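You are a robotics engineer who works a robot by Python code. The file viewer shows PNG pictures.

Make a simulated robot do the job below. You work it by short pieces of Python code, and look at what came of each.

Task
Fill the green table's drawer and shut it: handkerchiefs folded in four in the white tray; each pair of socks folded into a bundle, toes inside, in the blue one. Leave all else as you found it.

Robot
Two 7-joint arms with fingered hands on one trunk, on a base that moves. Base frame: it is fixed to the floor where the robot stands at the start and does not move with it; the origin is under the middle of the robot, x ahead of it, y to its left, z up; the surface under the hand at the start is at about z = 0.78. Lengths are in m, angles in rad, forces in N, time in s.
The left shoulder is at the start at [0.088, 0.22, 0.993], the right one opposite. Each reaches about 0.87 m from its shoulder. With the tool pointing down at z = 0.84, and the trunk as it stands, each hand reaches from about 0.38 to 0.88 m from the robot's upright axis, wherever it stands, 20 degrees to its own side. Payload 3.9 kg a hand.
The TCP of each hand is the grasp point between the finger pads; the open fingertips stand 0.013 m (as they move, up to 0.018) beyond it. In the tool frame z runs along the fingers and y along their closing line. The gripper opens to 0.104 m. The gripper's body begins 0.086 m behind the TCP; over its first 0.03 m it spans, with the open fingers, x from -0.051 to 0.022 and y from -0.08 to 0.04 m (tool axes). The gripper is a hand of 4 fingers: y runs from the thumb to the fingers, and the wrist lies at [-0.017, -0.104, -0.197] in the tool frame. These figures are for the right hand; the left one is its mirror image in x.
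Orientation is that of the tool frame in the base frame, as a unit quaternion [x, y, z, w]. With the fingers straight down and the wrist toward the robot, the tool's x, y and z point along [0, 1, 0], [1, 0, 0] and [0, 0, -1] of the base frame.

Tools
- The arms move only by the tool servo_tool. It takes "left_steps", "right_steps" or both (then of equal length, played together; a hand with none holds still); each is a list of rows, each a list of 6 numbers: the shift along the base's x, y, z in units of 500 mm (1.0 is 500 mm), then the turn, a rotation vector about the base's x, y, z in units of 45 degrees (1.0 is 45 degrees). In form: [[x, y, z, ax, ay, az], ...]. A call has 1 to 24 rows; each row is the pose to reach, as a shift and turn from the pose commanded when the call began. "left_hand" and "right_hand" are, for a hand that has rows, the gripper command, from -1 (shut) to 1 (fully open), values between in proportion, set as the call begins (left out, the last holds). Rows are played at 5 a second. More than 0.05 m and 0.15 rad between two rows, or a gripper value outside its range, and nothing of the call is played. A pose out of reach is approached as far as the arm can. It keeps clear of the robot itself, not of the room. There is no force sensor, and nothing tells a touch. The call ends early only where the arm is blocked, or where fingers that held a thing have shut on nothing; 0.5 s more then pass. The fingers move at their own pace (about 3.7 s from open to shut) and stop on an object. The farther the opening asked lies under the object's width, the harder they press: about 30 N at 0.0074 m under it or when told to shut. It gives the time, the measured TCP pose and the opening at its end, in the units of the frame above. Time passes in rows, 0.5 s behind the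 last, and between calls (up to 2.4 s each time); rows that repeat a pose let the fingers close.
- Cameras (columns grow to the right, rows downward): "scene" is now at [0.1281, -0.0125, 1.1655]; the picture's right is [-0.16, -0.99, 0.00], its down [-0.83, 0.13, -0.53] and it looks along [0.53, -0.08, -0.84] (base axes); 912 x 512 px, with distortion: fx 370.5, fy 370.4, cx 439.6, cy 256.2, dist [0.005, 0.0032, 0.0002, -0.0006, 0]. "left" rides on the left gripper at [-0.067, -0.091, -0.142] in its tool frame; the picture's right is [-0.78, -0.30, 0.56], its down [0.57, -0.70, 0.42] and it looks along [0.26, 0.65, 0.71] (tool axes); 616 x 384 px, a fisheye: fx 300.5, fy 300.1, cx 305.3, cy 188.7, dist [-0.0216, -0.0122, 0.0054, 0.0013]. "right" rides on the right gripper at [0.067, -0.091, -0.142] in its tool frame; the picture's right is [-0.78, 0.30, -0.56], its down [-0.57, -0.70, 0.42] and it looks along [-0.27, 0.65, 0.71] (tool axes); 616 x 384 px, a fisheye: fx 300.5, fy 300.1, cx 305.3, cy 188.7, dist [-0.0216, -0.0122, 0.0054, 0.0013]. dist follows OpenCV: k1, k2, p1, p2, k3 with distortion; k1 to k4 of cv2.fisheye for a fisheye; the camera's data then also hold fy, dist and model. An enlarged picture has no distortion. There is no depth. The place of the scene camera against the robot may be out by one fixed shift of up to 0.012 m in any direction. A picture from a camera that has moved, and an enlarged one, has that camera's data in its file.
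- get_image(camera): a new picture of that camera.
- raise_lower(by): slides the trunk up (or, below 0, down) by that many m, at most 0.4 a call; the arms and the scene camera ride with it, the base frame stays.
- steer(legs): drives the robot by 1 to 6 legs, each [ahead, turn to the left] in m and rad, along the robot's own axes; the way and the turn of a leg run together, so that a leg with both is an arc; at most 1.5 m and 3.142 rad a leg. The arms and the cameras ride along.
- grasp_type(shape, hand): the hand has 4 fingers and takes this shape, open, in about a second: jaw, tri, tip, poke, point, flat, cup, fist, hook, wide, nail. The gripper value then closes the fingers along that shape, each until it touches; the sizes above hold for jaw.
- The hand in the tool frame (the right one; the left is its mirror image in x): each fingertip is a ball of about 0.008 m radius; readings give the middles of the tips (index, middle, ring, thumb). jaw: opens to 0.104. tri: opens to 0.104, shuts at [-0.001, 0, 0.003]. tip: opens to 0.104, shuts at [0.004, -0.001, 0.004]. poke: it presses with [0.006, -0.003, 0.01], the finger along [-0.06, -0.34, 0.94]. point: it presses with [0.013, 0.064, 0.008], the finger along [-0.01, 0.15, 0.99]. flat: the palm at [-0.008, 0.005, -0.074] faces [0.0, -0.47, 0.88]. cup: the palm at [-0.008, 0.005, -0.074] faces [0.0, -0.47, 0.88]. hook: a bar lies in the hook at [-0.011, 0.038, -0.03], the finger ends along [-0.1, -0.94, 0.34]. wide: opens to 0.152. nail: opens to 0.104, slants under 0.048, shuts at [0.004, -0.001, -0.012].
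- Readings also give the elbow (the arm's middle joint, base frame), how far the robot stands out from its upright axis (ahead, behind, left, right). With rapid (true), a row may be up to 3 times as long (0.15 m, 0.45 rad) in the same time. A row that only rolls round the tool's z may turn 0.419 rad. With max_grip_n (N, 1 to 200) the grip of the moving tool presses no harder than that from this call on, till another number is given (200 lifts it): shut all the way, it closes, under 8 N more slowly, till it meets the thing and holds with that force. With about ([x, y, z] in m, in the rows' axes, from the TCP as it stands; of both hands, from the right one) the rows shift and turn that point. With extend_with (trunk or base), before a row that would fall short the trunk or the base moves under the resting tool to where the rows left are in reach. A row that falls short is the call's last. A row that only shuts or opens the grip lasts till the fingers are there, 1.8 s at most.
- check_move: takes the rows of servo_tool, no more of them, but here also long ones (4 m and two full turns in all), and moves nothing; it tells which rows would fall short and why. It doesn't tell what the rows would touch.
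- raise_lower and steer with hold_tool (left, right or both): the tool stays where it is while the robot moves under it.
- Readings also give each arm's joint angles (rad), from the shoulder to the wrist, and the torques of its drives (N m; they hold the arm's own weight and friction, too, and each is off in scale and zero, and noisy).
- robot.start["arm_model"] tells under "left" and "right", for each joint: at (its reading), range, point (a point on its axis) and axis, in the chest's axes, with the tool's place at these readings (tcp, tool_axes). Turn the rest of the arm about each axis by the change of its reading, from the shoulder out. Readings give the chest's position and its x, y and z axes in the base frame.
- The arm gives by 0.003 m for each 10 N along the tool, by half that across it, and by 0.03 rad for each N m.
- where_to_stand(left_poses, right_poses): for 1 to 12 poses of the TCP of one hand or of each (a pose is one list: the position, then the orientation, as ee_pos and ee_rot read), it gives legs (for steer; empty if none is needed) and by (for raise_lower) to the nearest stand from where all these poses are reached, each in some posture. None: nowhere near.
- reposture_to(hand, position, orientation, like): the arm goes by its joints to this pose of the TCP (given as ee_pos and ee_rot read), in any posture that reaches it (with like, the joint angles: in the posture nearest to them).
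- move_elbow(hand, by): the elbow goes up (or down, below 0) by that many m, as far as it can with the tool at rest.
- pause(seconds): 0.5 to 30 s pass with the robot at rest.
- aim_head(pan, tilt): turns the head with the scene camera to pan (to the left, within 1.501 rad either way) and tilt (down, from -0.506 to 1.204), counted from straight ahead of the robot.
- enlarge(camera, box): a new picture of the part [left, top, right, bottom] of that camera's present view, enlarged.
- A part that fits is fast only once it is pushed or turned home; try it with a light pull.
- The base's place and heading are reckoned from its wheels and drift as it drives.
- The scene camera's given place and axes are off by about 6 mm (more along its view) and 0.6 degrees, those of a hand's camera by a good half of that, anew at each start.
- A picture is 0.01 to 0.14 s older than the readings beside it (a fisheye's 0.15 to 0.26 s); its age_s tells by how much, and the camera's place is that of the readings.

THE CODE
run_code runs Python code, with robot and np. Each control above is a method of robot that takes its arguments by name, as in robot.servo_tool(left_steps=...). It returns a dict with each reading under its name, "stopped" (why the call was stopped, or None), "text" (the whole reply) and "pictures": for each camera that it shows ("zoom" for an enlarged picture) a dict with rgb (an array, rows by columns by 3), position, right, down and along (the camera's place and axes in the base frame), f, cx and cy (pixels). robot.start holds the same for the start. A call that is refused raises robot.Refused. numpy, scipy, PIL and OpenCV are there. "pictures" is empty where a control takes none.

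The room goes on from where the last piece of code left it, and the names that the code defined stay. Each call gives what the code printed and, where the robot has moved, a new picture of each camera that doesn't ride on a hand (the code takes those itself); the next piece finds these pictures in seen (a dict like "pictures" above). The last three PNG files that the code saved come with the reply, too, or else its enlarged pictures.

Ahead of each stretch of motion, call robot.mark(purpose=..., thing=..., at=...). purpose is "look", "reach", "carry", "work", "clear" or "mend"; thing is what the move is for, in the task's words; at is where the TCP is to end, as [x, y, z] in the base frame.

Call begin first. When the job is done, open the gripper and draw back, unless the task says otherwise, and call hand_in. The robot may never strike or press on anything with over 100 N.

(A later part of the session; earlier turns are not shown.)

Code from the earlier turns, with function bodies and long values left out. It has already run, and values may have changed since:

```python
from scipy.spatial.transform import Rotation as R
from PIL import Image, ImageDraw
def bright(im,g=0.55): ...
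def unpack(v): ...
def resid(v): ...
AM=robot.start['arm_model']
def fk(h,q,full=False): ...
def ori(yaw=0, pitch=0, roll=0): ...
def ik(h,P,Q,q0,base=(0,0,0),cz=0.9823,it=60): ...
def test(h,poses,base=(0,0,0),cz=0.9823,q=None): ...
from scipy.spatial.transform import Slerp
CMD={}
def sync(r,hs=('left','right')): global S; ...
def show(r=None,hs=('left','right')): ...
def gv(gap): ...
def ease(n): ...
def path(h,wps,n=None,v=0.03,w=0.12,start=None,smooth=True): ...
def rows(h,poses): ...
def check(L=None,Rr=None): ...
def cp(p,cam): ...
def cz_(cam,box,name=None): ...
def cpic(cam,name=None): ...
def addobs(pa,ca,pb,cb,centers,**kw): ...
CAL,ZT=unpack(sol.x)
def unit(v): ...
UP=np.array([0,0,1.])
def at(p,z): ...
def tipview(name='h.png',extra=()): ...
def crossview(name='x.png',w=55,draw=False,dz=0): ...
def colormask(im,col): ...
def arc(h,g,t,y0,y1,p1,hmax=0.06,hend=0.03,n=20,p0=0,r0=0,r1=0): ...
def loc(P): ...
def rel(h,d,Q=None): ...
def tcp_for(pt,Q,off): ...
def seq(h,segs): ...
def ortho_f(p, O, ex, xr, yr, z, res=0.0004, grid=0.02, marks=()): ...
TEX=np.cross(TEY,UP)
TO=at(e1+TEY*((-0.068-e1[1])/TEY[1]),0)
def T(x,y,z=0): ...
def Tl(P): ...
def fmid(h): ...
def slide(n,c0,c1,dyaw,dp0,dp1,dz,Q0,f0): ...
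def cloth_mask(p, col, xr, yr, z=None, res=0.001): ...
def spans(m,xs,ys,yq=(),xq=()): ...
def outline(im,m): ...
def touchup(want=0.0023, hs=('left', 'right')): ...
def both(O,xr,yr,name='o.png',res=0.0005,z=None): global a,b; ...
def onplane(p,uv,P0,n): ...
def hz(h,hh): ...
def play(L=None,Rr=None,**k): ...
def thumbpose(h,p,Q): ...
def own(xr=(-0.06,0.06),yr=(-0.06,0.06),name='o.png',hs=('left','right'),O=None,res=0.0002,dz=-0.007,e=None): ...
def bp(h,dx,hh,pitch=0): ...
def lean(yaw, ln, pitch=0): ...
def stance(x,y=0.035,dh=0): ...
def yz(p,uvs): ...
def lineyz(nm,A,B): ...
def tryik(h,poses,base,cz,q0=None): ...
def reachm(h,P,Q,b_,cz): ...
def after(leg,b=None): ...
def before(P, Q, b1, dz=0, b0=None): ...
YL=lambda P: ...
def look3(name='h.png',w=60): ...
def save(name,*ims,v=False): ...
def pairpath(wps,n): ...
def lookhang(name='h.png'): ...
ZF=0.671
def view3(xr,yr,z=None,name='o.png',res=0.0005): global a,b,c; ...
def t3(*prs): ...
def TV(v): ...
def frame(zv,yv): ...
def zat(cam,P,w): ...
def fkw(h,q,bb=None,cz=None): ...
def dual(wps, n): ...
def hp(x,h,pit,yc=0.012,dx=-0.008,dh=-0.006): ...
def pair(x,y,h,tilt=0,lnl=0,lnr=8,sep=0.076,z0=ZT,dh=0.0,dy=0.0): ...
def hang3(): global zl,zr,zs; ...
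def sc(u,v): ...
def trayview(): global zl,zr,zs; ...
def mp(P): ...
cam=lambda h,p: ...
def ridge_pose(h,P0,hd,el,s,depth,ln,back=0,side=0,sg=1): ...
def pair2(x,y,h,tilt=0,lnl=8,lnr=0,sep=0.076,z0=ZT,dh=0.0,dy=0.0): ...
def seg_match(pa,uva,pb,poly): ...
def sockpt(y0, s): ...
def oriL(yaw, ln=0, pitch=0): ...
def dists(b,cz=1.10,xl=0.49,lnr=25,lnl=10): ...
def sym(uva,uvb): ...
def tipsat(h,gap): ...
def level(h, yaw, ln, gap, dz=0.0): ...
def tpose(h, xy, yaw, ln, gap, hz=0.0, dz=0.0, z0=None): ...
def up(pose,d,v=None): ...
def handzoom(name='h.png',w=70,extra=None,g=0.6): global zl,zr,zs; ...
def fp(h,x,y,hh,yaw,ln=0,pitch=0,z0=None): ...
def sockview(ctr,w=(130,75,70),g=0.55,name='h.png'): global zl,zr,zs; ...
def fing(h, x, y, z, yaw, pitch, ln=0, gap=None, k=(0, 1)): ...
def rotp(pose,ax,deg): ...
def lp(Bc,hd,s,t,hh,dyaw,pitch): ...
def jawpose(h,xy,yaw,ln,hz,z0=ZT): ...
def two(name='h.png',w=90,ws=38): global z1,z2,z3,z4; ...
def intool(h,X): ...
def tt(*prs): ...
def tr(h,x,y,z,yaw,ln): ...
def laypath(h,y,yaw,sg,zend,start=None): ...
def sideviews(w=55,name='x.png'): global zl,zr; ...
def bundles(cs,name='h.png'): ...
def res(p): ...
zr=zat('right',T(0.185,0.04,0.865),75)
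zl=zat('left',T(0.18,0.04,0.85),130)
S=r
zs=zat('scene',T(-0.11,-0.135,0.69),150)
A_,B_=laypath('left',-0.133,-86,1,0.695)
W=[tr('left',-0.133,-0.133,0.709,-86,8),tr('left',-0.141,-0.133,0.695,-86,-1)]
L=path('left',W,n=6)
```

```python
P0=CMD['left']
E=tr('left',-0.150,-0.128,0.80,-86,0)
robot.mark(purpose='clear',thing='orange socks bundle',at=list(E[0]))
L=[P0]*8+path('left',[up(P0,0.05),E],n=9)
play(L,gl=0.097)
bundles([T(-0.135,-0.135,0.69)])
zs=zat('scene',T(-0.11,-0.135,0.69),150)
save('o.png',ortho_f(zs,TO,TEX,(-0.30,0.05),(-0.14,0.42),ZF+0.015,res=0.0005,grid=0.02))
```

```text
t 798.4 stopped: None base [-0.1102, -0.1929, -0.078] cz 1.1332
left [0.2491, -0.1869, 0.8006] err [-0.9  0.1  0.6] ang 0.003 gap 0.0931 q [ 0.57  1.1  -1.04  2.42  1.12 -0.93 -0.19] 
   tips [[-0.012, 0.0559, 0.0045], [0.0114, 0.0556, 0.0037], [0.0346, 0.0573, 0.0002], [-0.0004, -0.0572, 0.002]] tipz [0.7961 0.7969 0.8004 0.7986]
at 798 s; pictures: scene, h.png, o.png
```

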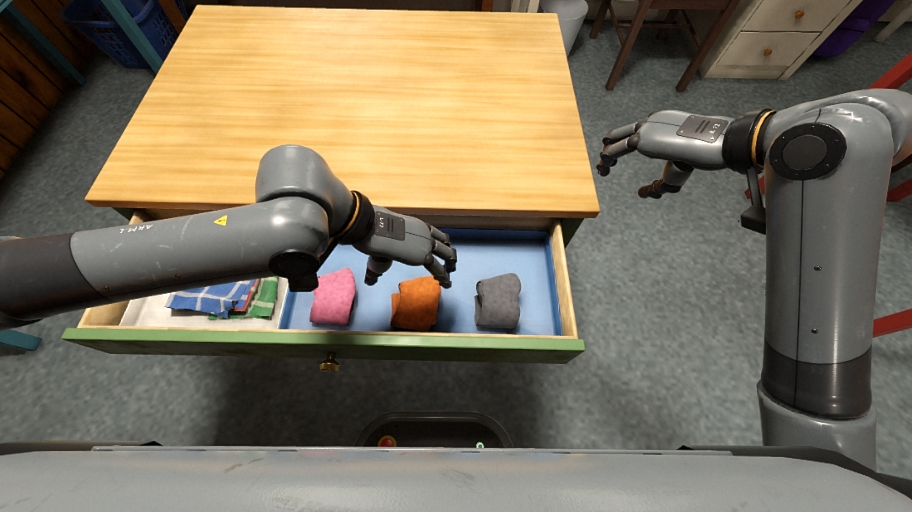

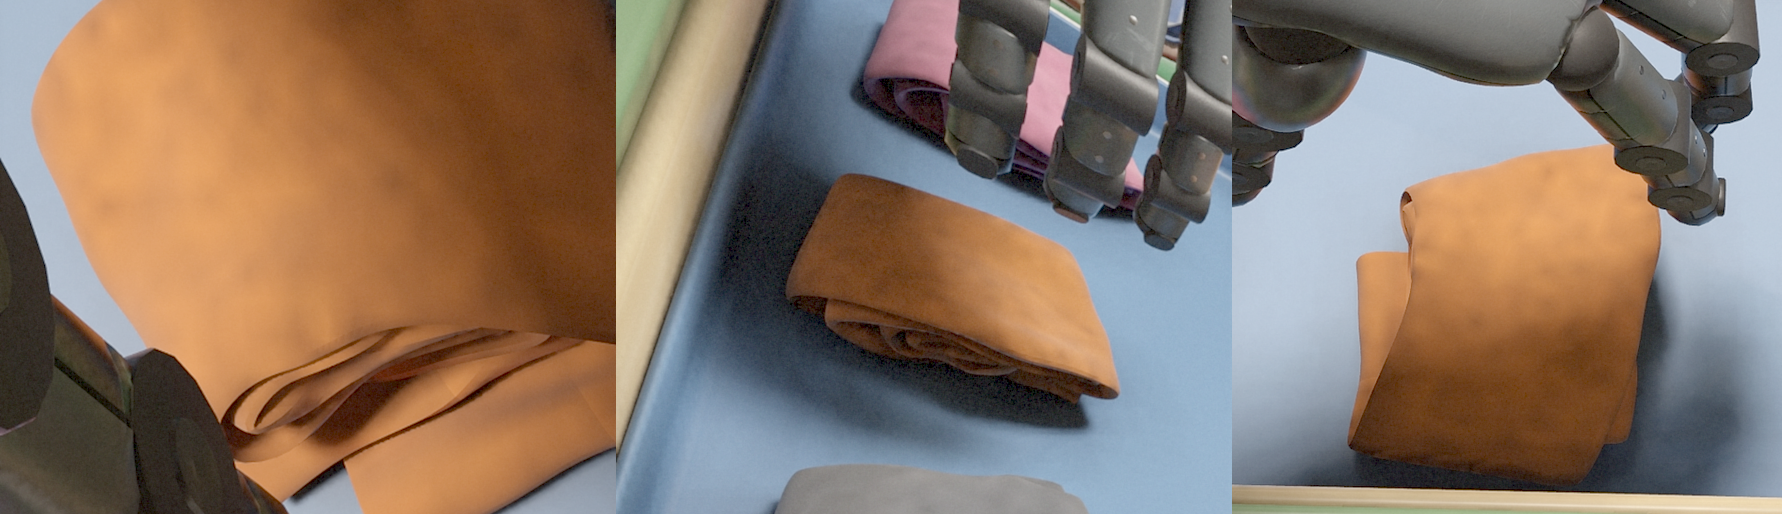

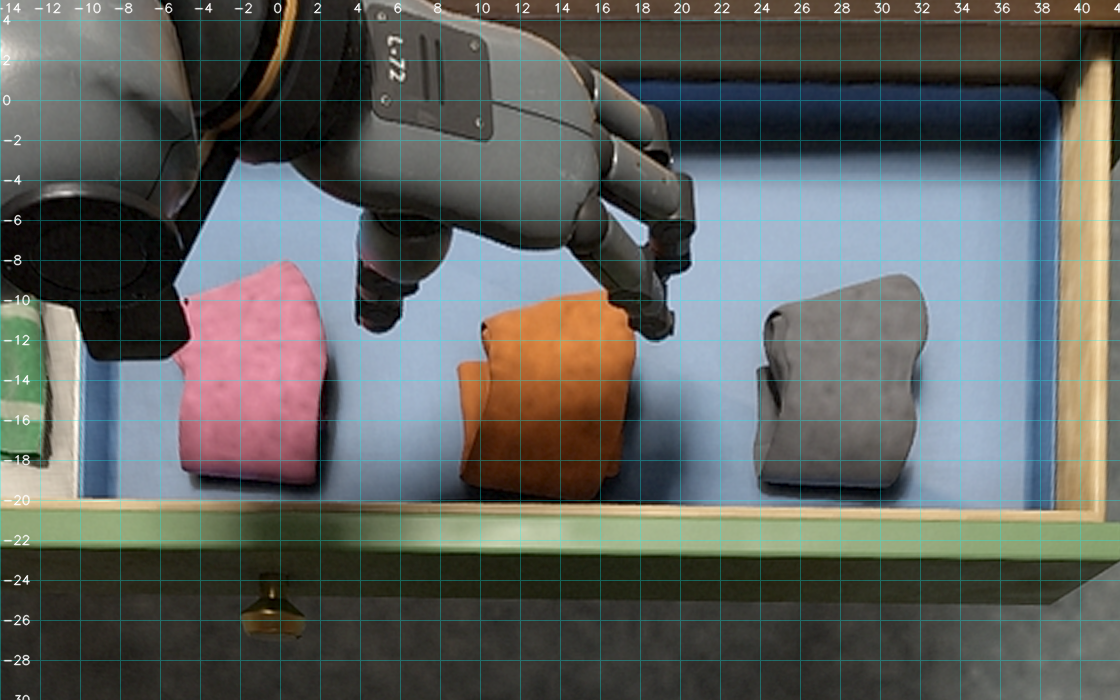

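```python
za=zat('right',T(-0.13,-0.274,0.69),60); zb=zat('right',T(-0.14,-0.135,0.69),45); zc=zat('right',T(-0.13,0.01,0.69),35)
zd=zat('left',T(-0.13,-0.274,0.69),70); ze=zat('left',T(-0.14,-0.135,0.69),95); zf=zat('scene',T(-0.12,0.21,0.69),80)
im=np.vstack([np.hstack([bright(z['rgb'],0.42)[51:565] for z in (za,zb,zc)]),np.hstack([bright(zd['rgb'],0.5)[51:565],bright(ze['rgb'],0.5)[51:565],bright(zf['rgb'],0.6)[:,148:764]])])
Image.fromarray(im).save('h.png')
b0=S['robot x, y, heading']; cz=S['chest position'][2]; q0=S['left_joint angles']
print(np.round(AM['left']['range'],2))
def pz(az,el,roll):
    z=TV([np.cos(np.radians(el))*np.cos(np.radians(az)),np.cos(np.radians(el))*np.sin(np.radians(az)),-np.sin(np.radians(el))])
    y=UP-z*(z@UP); y/=np.linalg.norm(y); x=np.cross(y,z)
    return R.from_matrix(np.c_[x,y,z])*R.from_euler('z',roll,degrees=True)
out=[]
for az in (-30,-15,0,15):
  for el in (25,35,45,55):
    for roll in (0,30,60,90):
        Q=pz(az,el,roll)
        ps=path('left',[(T(-0.27,-0.08,0.80),None),(T(-0.28,-0.07,0.71),Q),(T(0.0,-0.07,0.71),Q)],n=8)
        o=tryik('left',ps,b0,cz,q0)
        out.append((min(x[1] for x in o[3:]),max(x[0] for x in o),az,el,roll,np.degrees((Q*CMD['left'][1].inv()).magnitude()).round(),o[4][2],o[4][3]))
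for x in sorted(out,key=lambda x:-x[0])[:25]: print(x)
```

```text
[[-1.15  2.97]
 [-0.4   2.57]
 [-2.57  2.57]
 [ 0.03  2.51]
 [-2.86  2.86]
 [-2.01  2.01]
 [-3.    3.  ]]
(np.float64(0.4), np.float64(0.2621), 15, 25, 30, np.float64(93.0), [-0.31, 0.73, -1.35, 1.66, -1.98, -1.5, 1.79], [-0.01, 0.39, -0.22])
(np.float64(0.38), np.float64(0.2256), 15, 25, 0, np.float64(115.0), [-0.39, 0.62, -1.28, 1.6, -1.96, -1.61, 2.17], [-0.04, 0.36, -0.23])
(np.float64(0.38), np.float64(0.2387), 15, 35, 0, np.float64(111.0), [-0.42, 0.66, -1.29, 1.73, -1.85, -1.52, 2.11], [-0.05, 0.37, -0.22])
(np.float64(0.37), np.float64(0.249), 0, 35, 0, np.float64(99.0), [-0.31, 0.81, -1.37, 1.76, -1.86, -1.46, 2.21], [-0.01, 0.41, -0.21])
(np.float64(0.35), np.float64(0.2662), 0, 35, 30, np.float64(77.0), [-0.19, 0.97, -1.45, 1.86, -1.89, -1.27, 1.87], [0.02, 0.44, -0.18])
(np.float64(0.34), np.float64(0.2606), 0, 25, 60, np.float64(69.0), [-0.08, 1.08, -1.5, 1.9, -1.97, -1.1, 1.49], [0.05, 0.46, -0.16])
(np.float64(0.34), np.float64(0.267), 15, 35, 30, np.float64(88.0), [-0.34, 0.79, -1.36, 1.8, -1.85, -1.4, 1.76], [-0.02, 0.4, -0.21])
(np.float64(0.33), np.float64(0.2314), -30, 25, 60, np.float64(65.0), [-0.7, 0.95, -0.77, 2.0, -0.2, 0.68, -0.7], [-0.08, 0.43, -0.14])
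(np.float64(0.33), np.float64(0.2746), 15, 25, 60, np.float64(76.0), [-0.23, 0.91, -1.43, 1.86, -1.87, -1.24, 1.33], [0.01, 0.43, -0.19])
(np.float64(0.31), np.float64(0.1977), -30, 35, 60, np.float64(55.0), [-0.72, 0.99, -0.73, 2.1, -0.32, 0.49, -0.46], [-0.08, 0.44, -0.13])
(np.float64(0.31), np.float64(0.2196), 0, 35, 60, np.float64(60.0), [-0.12, 1.15, -1.43, 2.02, -1.84, -0.93, 1.48], [0.05, 0.47, -0.14])
(np.float64(0.31), np.float64(0.2487), 15, 45, 0, np.float64(108.0), [-0.45, 0.7, -1.29, 1.85, -1.71, -1.44, 2.02], [-0.05, 0.38, -0.21])
(np.float64(0.3), np.float64(0.2563), 0, 45, 0, np.float64(95.0), [-0.35, 0.85, -1.35, 1.89, -1.73, -1.36, 2.12], [-0.02, 0.42, -0.2])
(np.float64(0.3), np.float64(0.2553), 0, 45, 30, np.float64(71.0), [-0.24, 1.04, -1.4, 2.0, -1.75, -1.12, 1.81], [0.01, 0.46, -0.17])
(np.float64(0.29), np.float64(0.2527), 15, 35, 60, np.float64(68.0), [-0.25, 0.98, -1.4, 1.98, -1.73, -1.12, 1.31], [0.01, 0.44, -0.18])
(np.float64(0.28), np.float64(0.1875), -30, 45, 60, np.float64(45.0), [-0.65, 1.07, -0.74, 2.17, -0.46, 0.31, -0.15], [-0.06, 0.46, -0.12])
(np.float64(0.28), np.float64(0.1917), 0, 45, 60, np.float64(52.0), [-0.19, 1.2, -1.32, 2.13, -1.68, -0.75, 1.43], [0.04, 0.48, -0.13])
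(np.float64(0.28), np.float64(0.2691), 15, 45, 30, np.float64(82.0), [-0.36, 0.85, -1.35, 1.94, -1.7, -1.3, 1.7], [-0.02, 0.42, -0.2])
(np.float64(0.27), np.float64(0.2462), -30, 25, 30, np.float64(69.0), [-0.67, 0.89, -0.88, 1.93, 0.17, 0.88, -0.64], [-0.09, 0.42, -0.15])
(np.float64(0.27), np.float64(0.1859), -30, 55, 30, np.float64(43.0), [-0.85, 0.81, -0.61, 2.18, -0.56, 0.22, 0.25], [-0.13, 0.4, -0.14])
(np.float64(0.27), np.float64(0.1781), -15, 55, 60, np.float64(37.0), [-0.72, 0.97, -0.68, 2.21, -0.92, 0.05, 0.44], [-0.08, 0.44, -0.13])
(np.float64(0.25), np.float64(0.2441), -30, 25, 90, np.float64(72.0), [-0.71, 1.05, -0.71, 2.1, -0.61, 0.45, -0.68], [-0.07, 0.45, -0.12])
(np.float64(0.25), np.float64(0.2566), -15, 55, 0, np.float64(78.0), [-0.29, 1.07, -1.35, 2.07, -1.62, -1.08, 2.09], [0.0, 0.46, -0.16])
(np.float64(0.25), np.float64(0.1859), 0, 55, 60, np.float64(43.0), [-0.27, 1.22, -1.19, 2.22, -1.42, -0.56, 1.29], [0.02, 0.48, -0.12])
(np.float64(0.25), np.float64(0.2175), 15, 45, 60, np.float64(60.0), [-0.28, 1.03, -1.36, 2.1, -1.56, -0.99, 1.27], [0.01, 0.45, -0.17])
at 798 s; pictures: h.png
```

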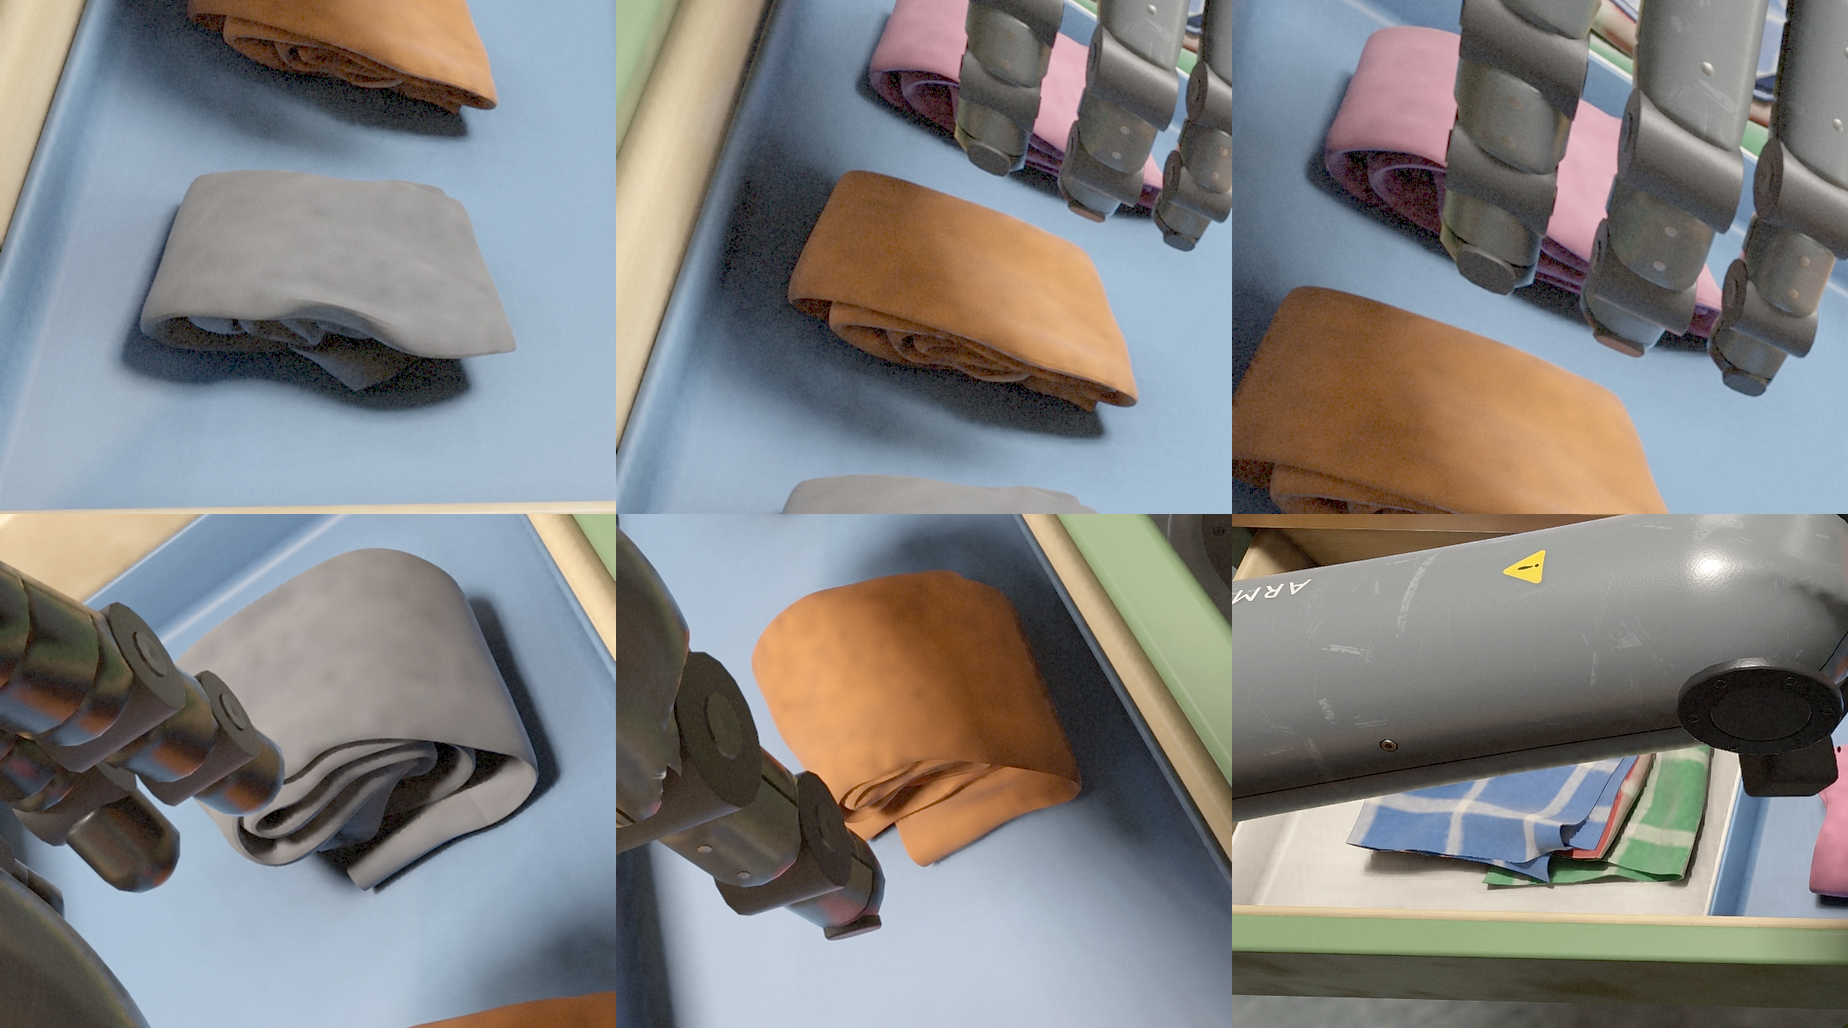

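```python
print(t3((ze,(462,305)),(zb,(234,223))), t3((ze,(335,108)),(zb,(172,340))))
for az,el,roll in ((-15,45,60),(0,45,60),(-15,35,60),(0,35,30)):
    Q=pz(az,el,roll)
    ps=path('left',[(T(-0.22,-0.10,0.80),Q),(T(-0.28,-0.08,0.77),Q),(T(-0.28,-0.07,0.71),Q),(T(0.0,-0.07,0.71),Q)],n=16)
    o=tryik('left',ps,b0,cz,q0); print(az,el,roll)
    for p,x in list(zip(ps,o))[::2]: print('   ',np.r_[Tl(p[0]),p[0][2]].round(3),round(reachm('left',p[0],p[1],b0,cz),3),x)
```

```text
(array([-0.1902, -0.0929,  0.6934]), ([0.002002791061503536, 0.0020027910615035716],)) (array([-0.1909, -0.166 ,  0.6978]), ([0.005046344484884802, 0.005046344484884775],))
-15 45 60
    [-0.151 -0.13   0.8  ] 0.31 (np.float64(0.0), np.float64(0.04), [0.41, 1.07, -0.97, 2.47, 0.95, -0.93, -0.2], [0.18, 0.46, -0.13])
    [-0.166 -0.122  0.8  ] 0.264 (np.float64(0.0497), np.float64(0.02), [0.11, 1.14, -0.96, 2.49, 0.47, -0.73, -0.16], [0.11, 0.47, -0.14])
    [-0.202 -0.107  0.8  ] 0.235 (np.float64(0.0), np.float64(0.05), [-0.1, 1.32, -1.1, 2.46, -0.83, -0.33, 0.73], [0.06, 0.5, -0.1])
    [-0.275 -0.083  0.778] 0.253 (np.float64(0.0), np.float64(0.09), [-1.07, 0.8, -0.56, 2.37, -0.92, 0.21, 0.09], [-0.16, 0.38, -0.09])
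    [-0.278 -0.07   0.71 ] 0.322 (np.float64(0.0), np.float64(0.2), [-0.95, 0.79, -0.64, 2.2, -0.49, 0.24, -0.33], [-0.15, 0.39, -0.12])
    [-0.228 -0.067  0.71 ] 0.327 (np.float64(0.0), np.float64(0.33), [-0.77, 0.83, -0.66, 2.18, -0.46, 0.16, -0.22], [-0.11, 0.4, -0.15])
    [-0.137 -0.066  0.71 ] 0.354 (np.float64(0.0), np.float64(0.45), [-0.43, 0.87, -0.71, 2.06, -0.48, 0.08, 0.06], [-0.02, 0.43, -0.19])
    [-0.04  -0.068  0.71 ] 0.405 (np.float64(0.0), np.float64(0.64), [-0.07, 0.88, -0.82, 1.87, -0.42, 0.06, 0.23], [0.07, 0.43, -0.2])
0 45 60
    [-0.151 -0.13   0.8  ] 0.308 (np.float64(0.0), np.float64(0.04), [0.42, 1.07, -0.98, 2.47, 0.91, -0.94, -0.15], [0.18, 0.46, -0.13])
    [-0.163 -0.124  0.8  ] 0.259 (np.float64(0.0458), np.float64(0.02), [0.09, 1.06, -0.97, 2.49, 0.34, -0.84, -0.04], [0.11, 0.46, -0.16])
    [-0.195 -0.11   0.8  ] 0.228 (np.float64(0.0077), np.float64(0.02), [-0.11, 1.18, -1.17, 2.49, -0.7, -0.62, 0.56], [0.06, 0.48, -0.14])
    [-0.263 -0.088  0.786] 0.249 (np.float64(0.0), np.float64(0.13), [-0.28, 1.27, -1.28, 2.39, -1.52, -0.74, 1.17], [0.02, 0.49, -0.11])
    [-0.279 -0.07   0.71 ] 0.323 (np.float64(0.0), np.float64(0.38), [-0.15, 1.21, -1.42, 2.13, -1.68, -0.81, 1.43], [0.04, 0.48, -0.13])
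    [-0.234 -0.068  0.71 ] 0.323 (np.float64(0.0), np.float64(0.39), [-0.09, 1.21, -1.35, 2.12, -1.59, -0.73, 1.43], [0.06, 0.48, -0.13])
    [-0.142 -0.066  0.71 ] 0.341 (np.float64(0.0), np.float64(0.48), [0.02, 1.14, -1.19, 2.04, -1.43, -0.55, 1.42], [0.08, 0.47, -0.15])
    [-0.041 -0.068  0.71 ] 0.387 (np.float64(0.0), np.float64(0.66), [0.12, 0.99, -1.03, 1.85, -1.29, -0.34, 1.37], [0.12, 0.45, -0.18])
-15 35 60
    [-0.151 -0.131  0.8  ] 0.31 (np.float64(0.0), np.float64(0.04), [0.41, 1.07, -0.97, 2.47, 0.94, -0.92, -0.2], [0.18, 0.46, -0.13])
    [-0.162 -0.125  0.8  ] 0.266 (np.float64(0.0412), np.float64(0.02), [0.14, 1.14, -0.99, 2.49, 0.44, -0.7, -0.15], [0.12, 0.47, -0.14])
    [-0.191 -0.112  0.8  ] 0.244 (np.float64(0.0), np.float64(0.09), [-0.14, 1.26, -1.04, 2.42, -0.85, -0.28, 0.69], [0.06, 0.49, -0.11])
    [-0.251 -0.091  0.792] 0.271 (np.float64(0.0), np.float64(0.11), [-1.04, 0.69, -0.57, 2.33, -0.76, 0.32, -0.19], [-0.17, 0.36, -0.12])
    [-0.28 -0.07  0.71] 0.352 (np.float64(0.0), np.float64(0.23), [-0.93, 0.82, -0.72, 2.17, -0.08, 0.39, -0.83], [-0.14, 0.39, -0.12])
    [-0.238 -0.068  0.71 ] 0.354 (np.float64(0.0), np.float64(0.31), [-0.77, 0.88, -0.75, 2.21, 0.15, 0.3, -0.95], [-0.11, 0.41, -0.14])
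    [-0.145 -0.066  0.71 ] 0.374 (np.float64(0.0), np.float64(0.4), [-0.51, 0.83, -0.73, 2.11, 0.13, 0.19, -0.73], [-0.05, 0.42, -0.19])
    [-0.043 -0.068  0.71 ] 0.419 (np.float64(0.0), np.float64(0.59), [-0.18, 0.79, -0.77, 1.92, 0.16, 0.13, -0.56], [0.04, 0.41, -0.22])
0 35 30
    [-0.15  -0.131  0.8  ] 0.308 (np.float64(0.0), np.float64(0.04), [0.4, 1.07, -0.97, 2.47, 0.9, -0.92, -0.13], [0.18, 0.46, -0.14])
    [-0.157 -0.128  0.8  ] 0.263 (np.float64(0.0281), np.float64(0.02), [0.11, 1.1, -1.01, 2.49, 0.25, -0.73, 0.15], [0.11, 0.47, -0.15])
    [-0.177 -0.118  0.8  ] 0.247 (np.float64(0.0), np.float64(0.1), [-0.22, 1.07, -1.05, 2.41, -0.85, -0.54, 0.87], [0.03, 0.46, -0.16])
    [-0.212 -0.103  0.8  ] 0.296 (np.float64(0.0), np.float64(0.3), [-0.21, 1.04, -1.26, 2.22, -1.67, -0.98, 1.57], [0.02, 0.46, -0.17])
    [-0.28  -0.074  0.742] 0.368 (np.float64(0.0), np.float64(0.54), [-0.2, 1.02, -1.46, 1.98, -1.88, -1.27, 1.8], [0.02, 0.45, -0.17])
    [-0.255 -0.069  0.71 ] 0.394 (np.float64(0.0), np.float64(0.65), [-0.15, 0.98, -1.44, 1.87, -1.85, -1.25, 1.87], [0.04, 0.45, -0.18])
    [-0.162 -0.066  0.71 ] 0.395 (np.float64(0.0), np.float64(0.67), [-0.01, 0.96, -1.34, 1.84, -1.71, -1.1, 1.9], [0.07, 0.44, -0.19])
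    [-0.048 -0.068  0.71 ] 0.425 (np.float64(0.0), np.float64(0.82), [0.16, 0.88, -1.23, 1.7, -1.58, -0.92, 1.94], [0.12, 0.43, -0.2])
at 798 s; pictures: none, as the robot has not moved
```

```python
tp=np.array(S['left_fingertips'])
HP=np.r_[tp,[[-0.012,0.07,-0.045],[0.035,0.07,-0.045],[0,-0.069,-0.04],[0,-0.069,-0.09],[-0.067,-0.091,-0.142],[0.017,-0.104,-0.197]]]
def fpose(x,y,z,Q): return (T(x,y,z)-Q.apply(tp[:3].mean(0))-CAL['left'][6:9],Q)
def Tw(P): return np.r_[Tl(P),P[2]]
for az,el,roll,yy in ((0,32,10,0.065),(-10,35,20,0.065),(-15,32,25,-0.07)):
    Q=pz(az,el,roll)
    Qm=Slerp([0,1],R.concatenate([CMD['left'][1],Q]))(0.6)
    W=[(T(-0.125,-0.128+0.4*(yy+0.128),0.815),Qm),fpose(-0.19,yy-0.02,0.85,Q),fpose(-0.268,yy,0.80,Q),fpose(-0.272,yy,0.745,Q),fpose(-0.258,yy,0.712,Q)]
    ps=path('left',W,n=24); ps2=path('left',[fpose(0.0,yy,0.712,Q)],n=4,start=ps[-1])
    o=tryik('left',ps+ps2,b0,cz,q0); print(az,el,roll,yy)
    for p,x in list(zip(ps+ps2,o))[::2]:
        H=np.array([Tw(p[0]+p[1].apply(v)) for v in HP]); ov=H[H[:,0]>-0.255]
        print('   ',Tw(p[0]).round(3),round(reachm('left',p[0],p[1],b0,cz),3),'minz over',ov[:,2].min().round(3) if len(ov) else None,x[0],x[1],x[2])
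    print([ (Q.apply(v)@TEX).round(3) for v in HP],[ (Q.apply(v)[2]).round(3) for v in HP])
    check(ps)
```

```text
0 32 10 0.065
    [-0.145 -0.129  0.802] 0.321 minz over 0.799 0.0 0.07 [0.45, 1.07, -0.95, 2.44, 1.03, -0.95, -0.18]
    [-0.135 -0.12   0.806] 0.304 minz over 0.799 0.0 0.04 [0.22, 1.01, -0.8, 2.47, 0.87, -0.95, -0.19]
    [-0.128 -0.107  0.81 ] 0.284 minz over 0.797 0.0112 0.02 [0.01, 0.98, -0.7, 2.49, 0.66, -0.85, -0.16]
    [-0.124 -0.09   0.813] 0.266 minz over 0.794 0.0079 0.02 [-0.04, 1.19, -0.83, 2.49, 0.17, -0.52, 0.3]
    [-0.124 -0.067  0.815] 0.257 minz over 0.788 0.0 0.13 [-0.17, 1.27, -0.83, 2.39, -0.68, -0.35, 1.12]
    [-0.129 -0.04   0.815] 0.262 minz over 0.78 0.0 0.23 [-0.52, 1.06, -0.52, 2.29, -1.37, -0.25, 1.66]
    [-0.162 -0.002  0.811] 0.278 minz over 0.769 0.0 0.24 [-0.24, 1.43, -1.02, 2.27, -1.6, -0.93, 2.13]
    [-0.209  0.033  0.804] 0.311 minz over 0.757 0.0 0.34 [-0.23, 1.39, -1.24, 2.17, -1.74, -1.33, 2.23]
    [-0.259  0.052  0.787] 0.343 minz over 0.83 0.0 0.44 [-0.31, 1.34, -1.3, 2.07, -1.84, -1.49, 2.3]
    [-0.3    0.06   0.754] 0.386 minz over None 0.0 0.43 [-0.35, 1.27, -1.35, 1.92, -1.91, -1.57, 2.37]
    [-0.304  0.06   0.71 ] 0.429 minz over None 0.0 0.43 [-0.33, 1.15, -1.36, 1.75, -1.92, -1.58, 2.42]
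    [-0.298  0.06   0.676] 0.461 minz over None 0.0 0.43 [-0.3, 1.06, -1.36, 1.6, -1.92, -1.58, 2.48]
    [-0.238  0.06   0.663] 0.464 minz over 0.706 0.0 0.51 [-0.19, 1.03, -1.34, 1.57, -1.85, -1.49, 2.5]
    [-0.085  0.06   0.663] 0.477 minz over 0.614 0.0 0.47 [0.07, 0.98, -1.27, 1.48, -1.69, -1.25, 2.53]
[np.float64(0.032), np.float64(0.033), np.float64(0.033), np.float64(-0.028), np.float64(-0.003), np.float64(0.002), np.float64(-0.07), np.float64(-0.112), np.float64(-0.174), np.float64(-0.22)] [np.float64(0.043), np.float64(0.046), np.float64(0.053), np.float64(-0.049), np.float64(0.081), np.float64(0.087), np.float64(-0.036), np.float64(-0.01), np.float64(-0.011), np.float64(0.02)]
every row is in reach
left fingertips at the last pose, as now bent (base frame): [[0.154, -0.008, 0.706], [0.157, 0.014, 0.71], [0.159, 0.036, 0.716], [0.097, 0.028, 0.615]]
-10 35 20 0.065
    [-0.145 -0.129  0.802] 0.322 minz over 0.799 0.0 0.08 [0.46, 1.07, -0.95, 2.44, 1.04, -0.95, -0.19]
    [-0.134 -0.12   0.806] 0.308 minz over 0.799 0.0 0.05 [0.24, 1.01, -0.79, 2.47, 0.91, -0.95, -0.23]
    [-0.127 -0.106  0.81 ] 0.289 minz over 0.798 0.0068 0.02 [0.02, 0.98, -0.68, 2.49, 0.75, -0.87, -0.24]
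    [-0.124 -0.085  0.813] 0.272 minz over 0.794 0.0165 0.02 [-0.07, 1.19, -0.75, 2.49, 0.4, -0.52, 0.06]
    [-0.124 -0.06   0.815] 0.264 minz over 0.789 0.0 0.14 [-0.21, 1.3, -0.75, 2.38, -0.57, -0.22, 0.98]
    [-0.137 -0.025  0.814] 0.267 minz over 0.781 0.0 0.23 [-0.7, 0.85, -0.33, 2.28, -1.09, 0.11, 1.16]
    [-0.178  0.023  0.81 ] 0.283 minz over 0.77 0.0 0.12 [-1.03, 0.32, -0.14, 2.24, -0.97, 0.53, 0.73]
    [-0.224  0.057  0.803] 0.316 minz over 0.758 0.0306 0.02 [-1.13, 0.12, -0.11, 2.17, -0.75, 0.79, 0.45]
    [-0.275  0.072  0.782] 0.346 minz over 0.819 0.0638 0.02 [-1.13, -0.09, 0.04, 2.06, -0.89, 1.09, 0.51]
    [-0.301  0.076  0.749] 0.383 minz over None 0.0508 0.02 [-1.13, -0.12, 0.08, 1.93, -0.88, 1.19, 0.45]
    [-0.304  0.076  0.707] 0.423 minz over None 0.0188 0.02 [-1.13, 0.09, -0.05, 1.8, -0.63, 1.09, 0.23]
    [-0.298  0.076  0.677] 0.451 minz over None 0.0 0.07 [-1.08, 0.34, -0.24, 1.74, -0.28, 0.99, -0.03]
    [-0.238  0.076  0.665] 0.455 minz over 0.703 0.0 0.28 [-0.88, 0.67, -0.49, 1.82, 0.27, 0.84, -0.38]
    [-0.085  0.076  0.665] 0.474 minz over 0.62 0.0 0.69 [-0.46, 0.75, -0.58, 1.78, 0.65, 0.61, -0.52]
[np.float64(0.026), np.float64(0.033), np.float64(0.04), np.float64(-0.025), np.float64(-0.008), np.float64(0.009), np.float64(-0.065), np.float64(-0.105), np.float64(-0.181), np.float64(-0.202)] [np.float64(0.037), np.float64(0.044), np.float64(0.054), np.float64(-0.045), np.float64(0.076), np.float64(0.089), np.float64(-0.03), np.float64(-0.001), np.float64(-0.007), np.float64(0.038)]
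every row is in reach
left fingertips at the last pose, as now bent (base frame): [[0.148, -0.006, 0.703], [0.157, 0.014, 0.71], [0.165, 0.034, 0.719], [0.102, 0.058, 0.621]]
-15 32 25 -0.07
    [-0.145 -0.131  0.802] 0.322 minz over 0.799 0.0 0.08 [0.46, 1.06, -0.96, 2.44, 1.04, -0.95, -0.2]
    [-0.136 -0.128  0.807] 0.309 minz over 0.799 0.0 0.05 [0.25, 0.99, -0.81, 2.46, 0.9, -0.96, -0.23]
    [-0.129 -0.123  0.811] 0.293 minz over 0.798 0.0 0.02 [0.06, 0.94, -0.73, 2.49, 0.73, -0.89, -0.26]
    [-0.125 -0.117  0.814] 0.278 minz over 0.794 0.0079 0.02 [-0.02, 1.06, -0.8, 2.49, 0.43, -0.61, -0.06]
    [-0.125 -0.108  0.815] 0.271 minz over 0.788 0.0 0.12 [-0.05, 1.19, -0.93, 2.39, -0.37, -0.32, 0.67]
    [-0.137 -0.097  0.814] 0.272 minz over 0.78 0.0 0.24 [-0.44, 0.93, -0.64, 2.28, -1.08, -0.08, 1.1]
    [-0.181 -0.082  0.809] 0.284 minz over 0.768 0.0 0.21 [-0.95, 0.41, -0.51, 2.26, -0.82, 0.32, 0.33]
    [-0.227 -0.069  0.8  ] 0.314 minz over 0.755 0.0 0.08 [-1.07, 0.54, -0.62, 2.29, -0.12, 0.49, -0.43]
    [-0.276 -0.056  0.776] 0.341 minz over 0.821 0.0 0.12 [-0.71, 1.15, -1.03, 2.39, 0.86, 0.86, -1.24]
    [-0.296 -0.052  0.744] 0.376 minz over None 0.0 0.22 [-0.41, 1.2, -1.37, 2.29, 0.98, 1.08, -1.32]
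    [-0.299 -0.052  0.704] 0.416 minz over None 0.0 0.38 [-0.38, 1.1, -1.38, 2.13, 0.96, 1.11, -1.26]
    [-0.292 -0.052  0.675] 0.443 minz over None 0.0 0.5 [-0.36, 1.03, -1.36, 2.01, 0.95, 1.11, -1.2]
    [-0.233 -0.052  0.665] 0.449 minz over 0.619 0.0 0.53 [-0.29, 0.98, -1.28, 1.98, 1.02, 1.0, -1.16]
    [-0.08  -0.052  0.665] 0.474 minz over 0.619 0.0 0.66 [-0.08, 0.86, -1.07, 1.86, 1.17, 0.74, -1.06]
[np.float64(0.018), np.float64(0.028), np.float64(0.036), np.float64(-0.019), np.float64(-0.017), np.float64(0.004), np.float64(-0.057), np.float64(-0.098), np.float64(-0.179), np.float64(-0.191)] [np.float64(0.036), np.float64(0.045), np.float64(0.056), np.float64(-0.045), np.float64(0.073), np.float64(0.09), np.float64(-0.032), np.float64(-0.005), np.float64(-0.019), np.float64(0.031)]
every row is in reach
left fingertips at the last pose, as now bent (base frame): [[0.135, -0.139, 0.701], [0.147, -0.121, 0.71], [0.156, -0.102, 0.72], [0.104, -0.065, 0.62]]
at 798 s; pictures: scene
```

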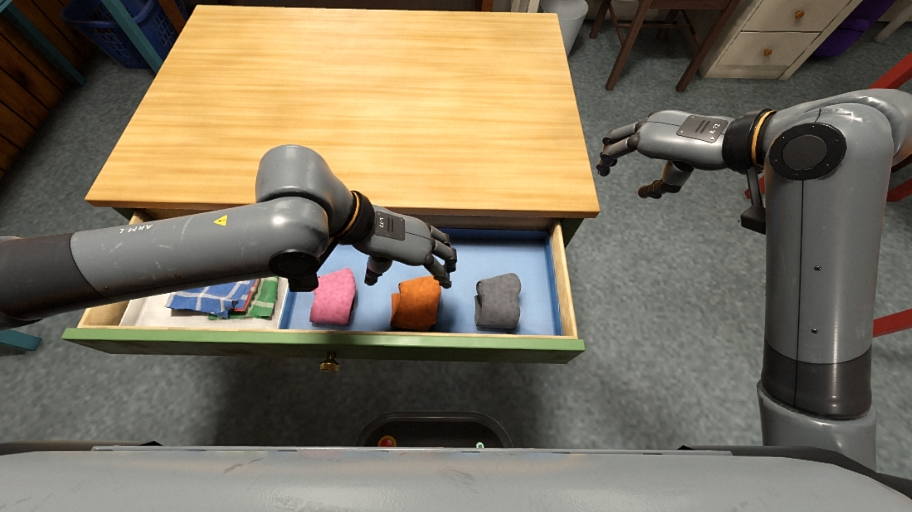

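```python
az,el,roll,yy=0,35,10,0.07
Q=pz(az,el,roll); SL=Slerp([0,1],R.concatenate([CMD['left'][1],Q]))
W=[(T(-0.10,-0.09,0.822),SL(0.35)),(T(-0.10,-0.02,0.838),SL(0.72)),(T(-0.15,0.035,0.842),Q),(T(-0.235,0.06,0.832),Q),fpose(-0.262,yy,0.835,Q),fpose(-0.275,yy,0.76,Q),fpose(-0.262,yy,0.706,Q)]
ps=path('left',W,n=24); ps2=path('left',[fpose(0.0,yy,0.706,Q)],n=4,start=ps[-1])
o=tryik('left',ps+ps2,b0,cz,q0)
for p,x in list(zip(ps+ps2,o)):
    H=np.array([Tw(p[0]+p[1].apply(v)) for v in HP]); ov=H[H[:,0]>-0.258]
    print('   ',Tw(p[0]).round(3),round(reachm('left',p[0],p[1],b0,cz),3),'minz over',ov[:,2].min().round(3) if len(ov) else None,x[0],x[1],x[2])
print(max(np.linalg.norm(ps[i+1][0]-ps[i][0]) for i in range(23)),max((ps[i+1][1]*ps[i][1].inv()).magnitude() for i in range(23)))
check(ps)
```

```text
[-0.141 -0.128  0.803] 0.322 minz over 0.799 0.0 0.08 [0.45, 1.07, -0.95, 2.44, 1.03, -0.94, -0.18]
    [-0.131 -0.123  0.806] 0.316 minz over 0.801 0.0 0.07 [0.34, 1.04, -0.86, 2.44, 0.96, -0.95, -0.18]
    [-0.121 -0.116  0.81 ] 0.309 minz over 0.802 0.0 0.06 [0.23, 1.02, -0.78, 2.46, 0.87, -0.93, -0.18]
    [-0.111 -0.109  0.814] 0.301 minz over 0.803 0.0 0.05 [0.13, 1.0, -0.72, 2.47, 0.77, -0.89, -0.16]
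    [-0.104 -0.1    0.818] 0.292 minz over 0.804 0.0 0.03 [0.04, 1.01, -0.69, 2.48, 0.64, -0.8, -0.09]
    [-0.1   -0.089  0.822] 0.28 minz over 0.804 0.0004 0.02 [-0.02, 1.08, -0.71, 2.49, 0.44, -0.66, 0.08]
    [-0.099 -0.077  0.826] 0.269 minz over 0.804 0.0 0.04 [-0.06, 1.19, -0.78, 2.47, 0.06, -0.49, 0.45]
    [-0.099 -0.061  0.831] 0.26 minz over 0.804 0.0 0.1 [-0.14, 1.25, -0.77, 2.42, -0.39, -0.39, 0.9]
    [-0.099 -0.044  0.834] 0.256 minz over 0.803 0.0 0.15 [-0.29, 1.21, -0.66, 2.37, -0.77, -0.36, 1.24]
    [-0.1   -0.026  0.837] 0.257 minz over 0.802 0.0 0.19 [-0.47, 1.08, -0.51, 2.32, -1.09, -0.31, 1.46]
    [-0.104 -0.007  0.839] 0.26 minz over 0.8 0.0 0.23 [-0.58, 1.02, -0.41, 2.29, -1.47, -0.33, 1.84]
    [-0.12   0.012  0.841] 0.264 minz over 0.798 0.0 0.22 [-0.44, 1.31, -0.68, 2.29, -1.51, -0.78, 2.07]
    [-0.141  0.029  0.842] 0.272 minz over 0.796 0.0 0.23 [-0.32, 1.39, -0.92, 2.29, -1.55, -1.09, 2.15]
    [-0.166  0.043  0.841] 0.275 minz over 0.794 0.0 0.23 [-0.29, 1.44, -1.05, 2.29, -1.59, -1.24, 2.21]
    [-0.202  0.054  0.838] 0.277 minz over 0.79 0.0 0.22 [-0.3, 1.51, -1.16, 2.29, -1.66, -1.35, 2.26]
    [-0.237  0.06   0.832] 0.286 minz over 0.872 0.0 0.24 [-0.32, 1.53, -1.25, 2.27, -1.74, -1.44, 2.29]
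    [-0.269  0.064  0.817] 0.306 minz over 0.858 0.0 0.3 [-0.34, 1.49, -1.32, 2.21, -1.81, -1.5, 2.31]
    [-0.293  0.065  0.795] 0.334 minz over 0.839 0.0 0.4 [-0.36, 1.43, -1.35, 2.12, -1.86, -1.54, 2.33]
    [-0.302  0.065  0.771] 0.359 minz over None 0.0 0.45 [-0.36, 1.36, -1.36, 2.02, -1.88, -1.55, 2.35]
    [-0.308  0.065  0.742] 0.388 minz over None 0.0 0.45 [-0.36, 1.28, -1.37, 1.91, -1.89, -1.56, 2.38]
    [-0.31   0.065  0.716] 0.414 minz over None 0.0 0.45 [-0.34, 1.21, -1.37, 1.81, -1.89, -1.56, 2.42]
    [-0.308  0.065  0.694] 0.435 minz over None 0.0 0.45 [-0.32, 1.15, -1.37, 1.72, -1.89, -1.56, 2.45]
    [-0.303  0.065  0.675] 0.452 minz over None 0.0 0.46 [-0.3, 1.1, -1.37, 1.64, -1.89, -1.55, 2.48]
    [-0.297  0.065  0.659] 0.466 minz over None 0.0 0.46 [-0.28, 1.05, -1.38, 1.58, -1.88, -1.54, 2.5]
    [-0.244  0.065  0.659] 0.458 minz over 0.7 0.0 0.51 [-0.2, 1.06, -1.35, 1.6, -1.82, -1.45, 2.5]
    [-0.166  0.065  0.659] 0.457 minz over 0.612 0.0 0.5 [-0.08, 1.05, -1.3, 1.58, -1.73, -1.32, 2.5]
    [-0.088  0.065  0.659] 0.47 minz over 0.612 0.0 0.48 [0.05, 1.01, -1.26, 1.51, -1.66, -1.2, 2.52]
    [-0.035  0.065  0.659] 0.486 minz over 0.612 0.0 0.45 [0.15, 0.96, -1.25, 1.43, -1.62, -1.12, 2.55]
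0.0378232189621307 0.14469069862550138
every row is in reach
left fingertips at the last pose, as now bent (base frame): [[0.15, -0.003, 0.7], [0.154, 0.019, 0.704], [0.156, 0.042, 0.71], [0.088, 0.033, 0.612]]
at 798 s; pictures: scene
```

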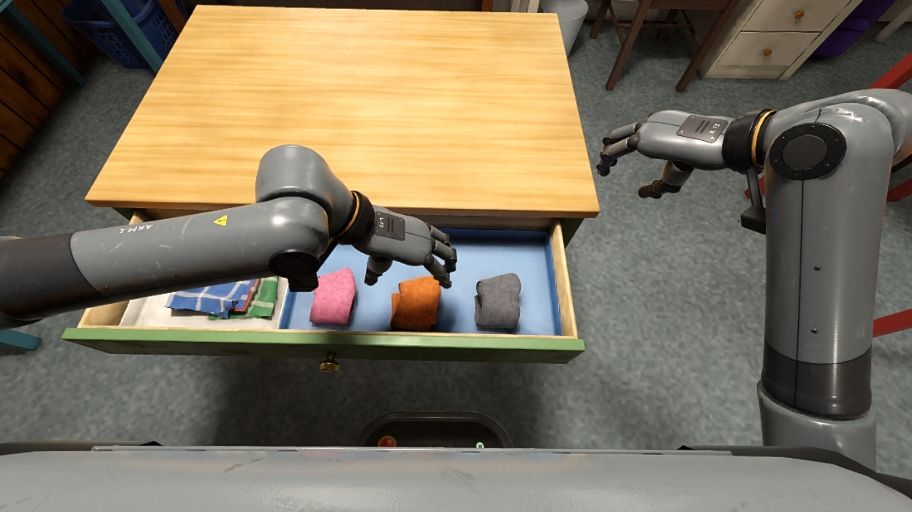

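```python
W[0]=(T(-0.092,-0.093,0.820),SL(0.35)); W[1]=(T(-0.088,-0.025,0.836),SL(0.72)); W[2]=(T(-0.145,0.035,0.84),Q)
ps=path('left',W,n=24)
print(max((ps[i+1][1]*ps[i][1].inv()).magnitude() for i in range(23)))
r_=robot.check_move(left_steps=rows('left',ps)); print(r_['text'][:120])
assert 'every row is in reach' in r_['text']
robot.mark(purpose='reach',thing="the green table's drawer",at=list(ps[-1][0]))
play(ps)
zl=cpic('left'); zs=zat('scene',T(-0.25,0.05,0.71),70); zf=zat('scene',T(-0.12,0.22,0.69),75)
save('h.png',bright(zl['rgb'],0.6),bright(zs['rgb'][:,150:760],0.6),bright(zf['rgb'][:,150:760],0.7))
```

```text
0.1456449743503134
every row is in reach
left fingertips at the last pose, as now bent (base frame): [[0.15, -0.003, 0.7], [0.154, 0.019, 0
t 806.2 stopped: None base [-0.1102, -0.193, -0.078] cz 1.1339
left [0.1176, 0.0214, 0.6593] err [-1.1  0.8  0.4] ang 0.004 gap 0.0931 q [-0.5   1.01 -1.06  1.59 -2.05 -1.39  2.57] 
   tips [[-0.012, 0.0559, 0.0045], [0.0114, 0.0556, 0.0037], [0.0346, 0.0573, 0.0002], [-0.0004, -0.0572, 0.002]] tipz [0.7001 0.7036 0.7102 0.612 ]
at 806 s; pictures: scene, h.png
```

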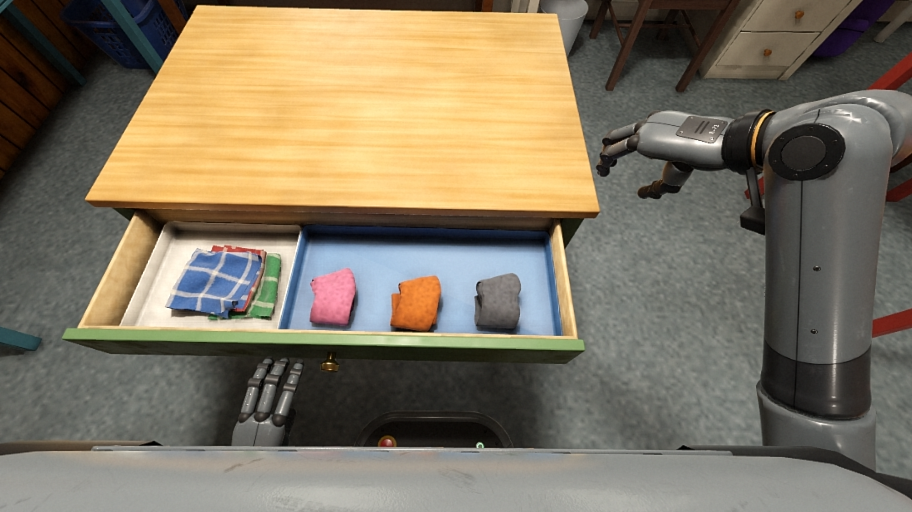

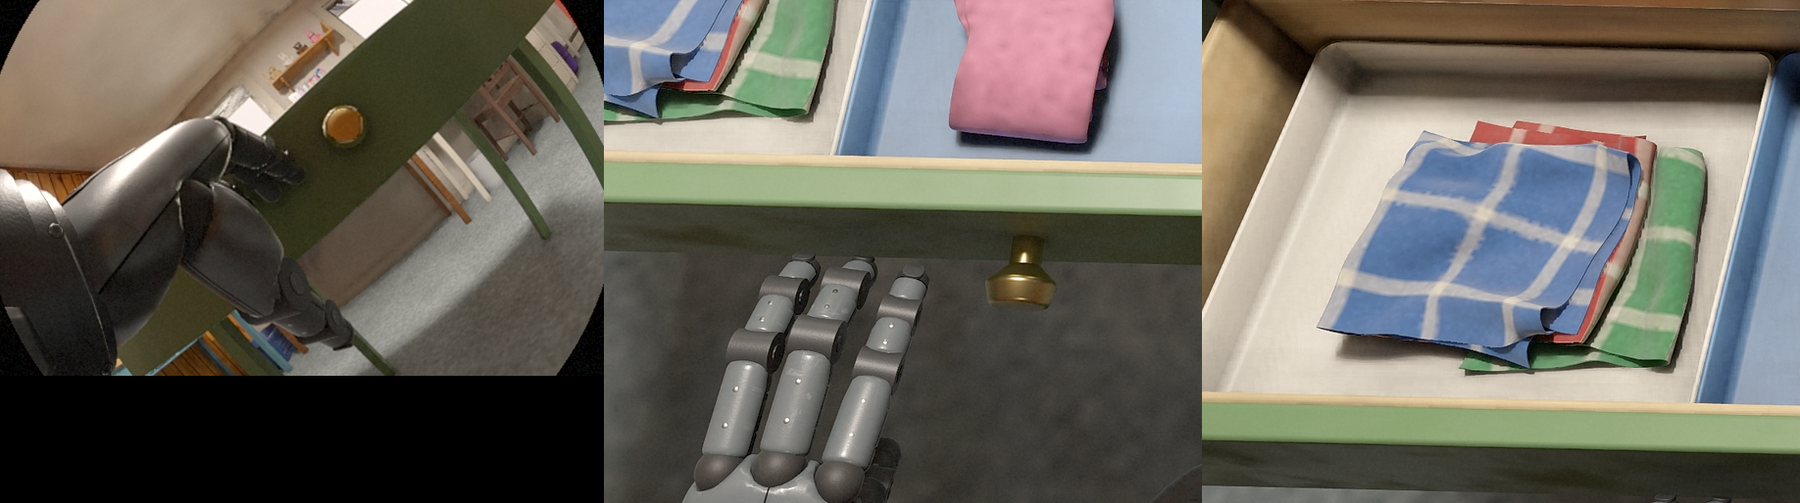

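```python
E1=fpose(-0.010,yy,0.706,Q)
L=path('left',[E1],n=18)
r_=robot.check_move(left_steps=rows('left',L)); print(r_['text'][:120])
assert 'every row is in reach' in r_['text']
tq0=np.array(S['left_joint torques'])
robot.mark(purpose='work',thing="the green table's drawer, shut it",at=list(fpose(0.004,yy,0.706,Q)[0]))
play(L)
print(tq0,S['left_joint torques'])
zl=cpic('left'); zs=zat('scene',T(-0.01,0.04,0.71),60); zr=zat('right',T(0.0,-0.38,0.72),110); zq=zat('scene',T(0.0,-0.39,0.72),50)
save('h.png',bright(zl['rgb'],0.6),bright(zs['rgb'][:,150:760],0.5))
save('x.png',bright(zr['rgb'],0.5),bright(zq['rgb'][:,150:760],0.5))
```

```text
every row is in reach
left fingertips at the last pose, as now bent (base frame): [[0.401, -0.023, 0.7], [0.405, -0.001,
t 810.1 stopped: None base [-0.1102, -0.193, -0.078] cz 1.1339
left [0.3684, 0.0012, 0.6597] err [-1.5  0.4  0.8] ang 0.001 gap 0.0925 q [-0.06  0.89 -0.93  1.44 -1.86 -0.96  2.59] 
   tips [[-0.012, 0.0559, 0.0045], [0.0111, 0.0571, 0.0032], [0.0338, 0.0561, -0.0005], [-0.0004, -0.0572, 0.002]] tipz [0.7006 0.7055 0.7101 0.6123]
[-3.53  7.66  1.41  5.39 -0.22 -1.39  0.21] [5.68, 7.88, 7.95, 6.84, 0.19, -1.41, 0.14]
at 810 s; pictures: scene, h.png, x.png
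```

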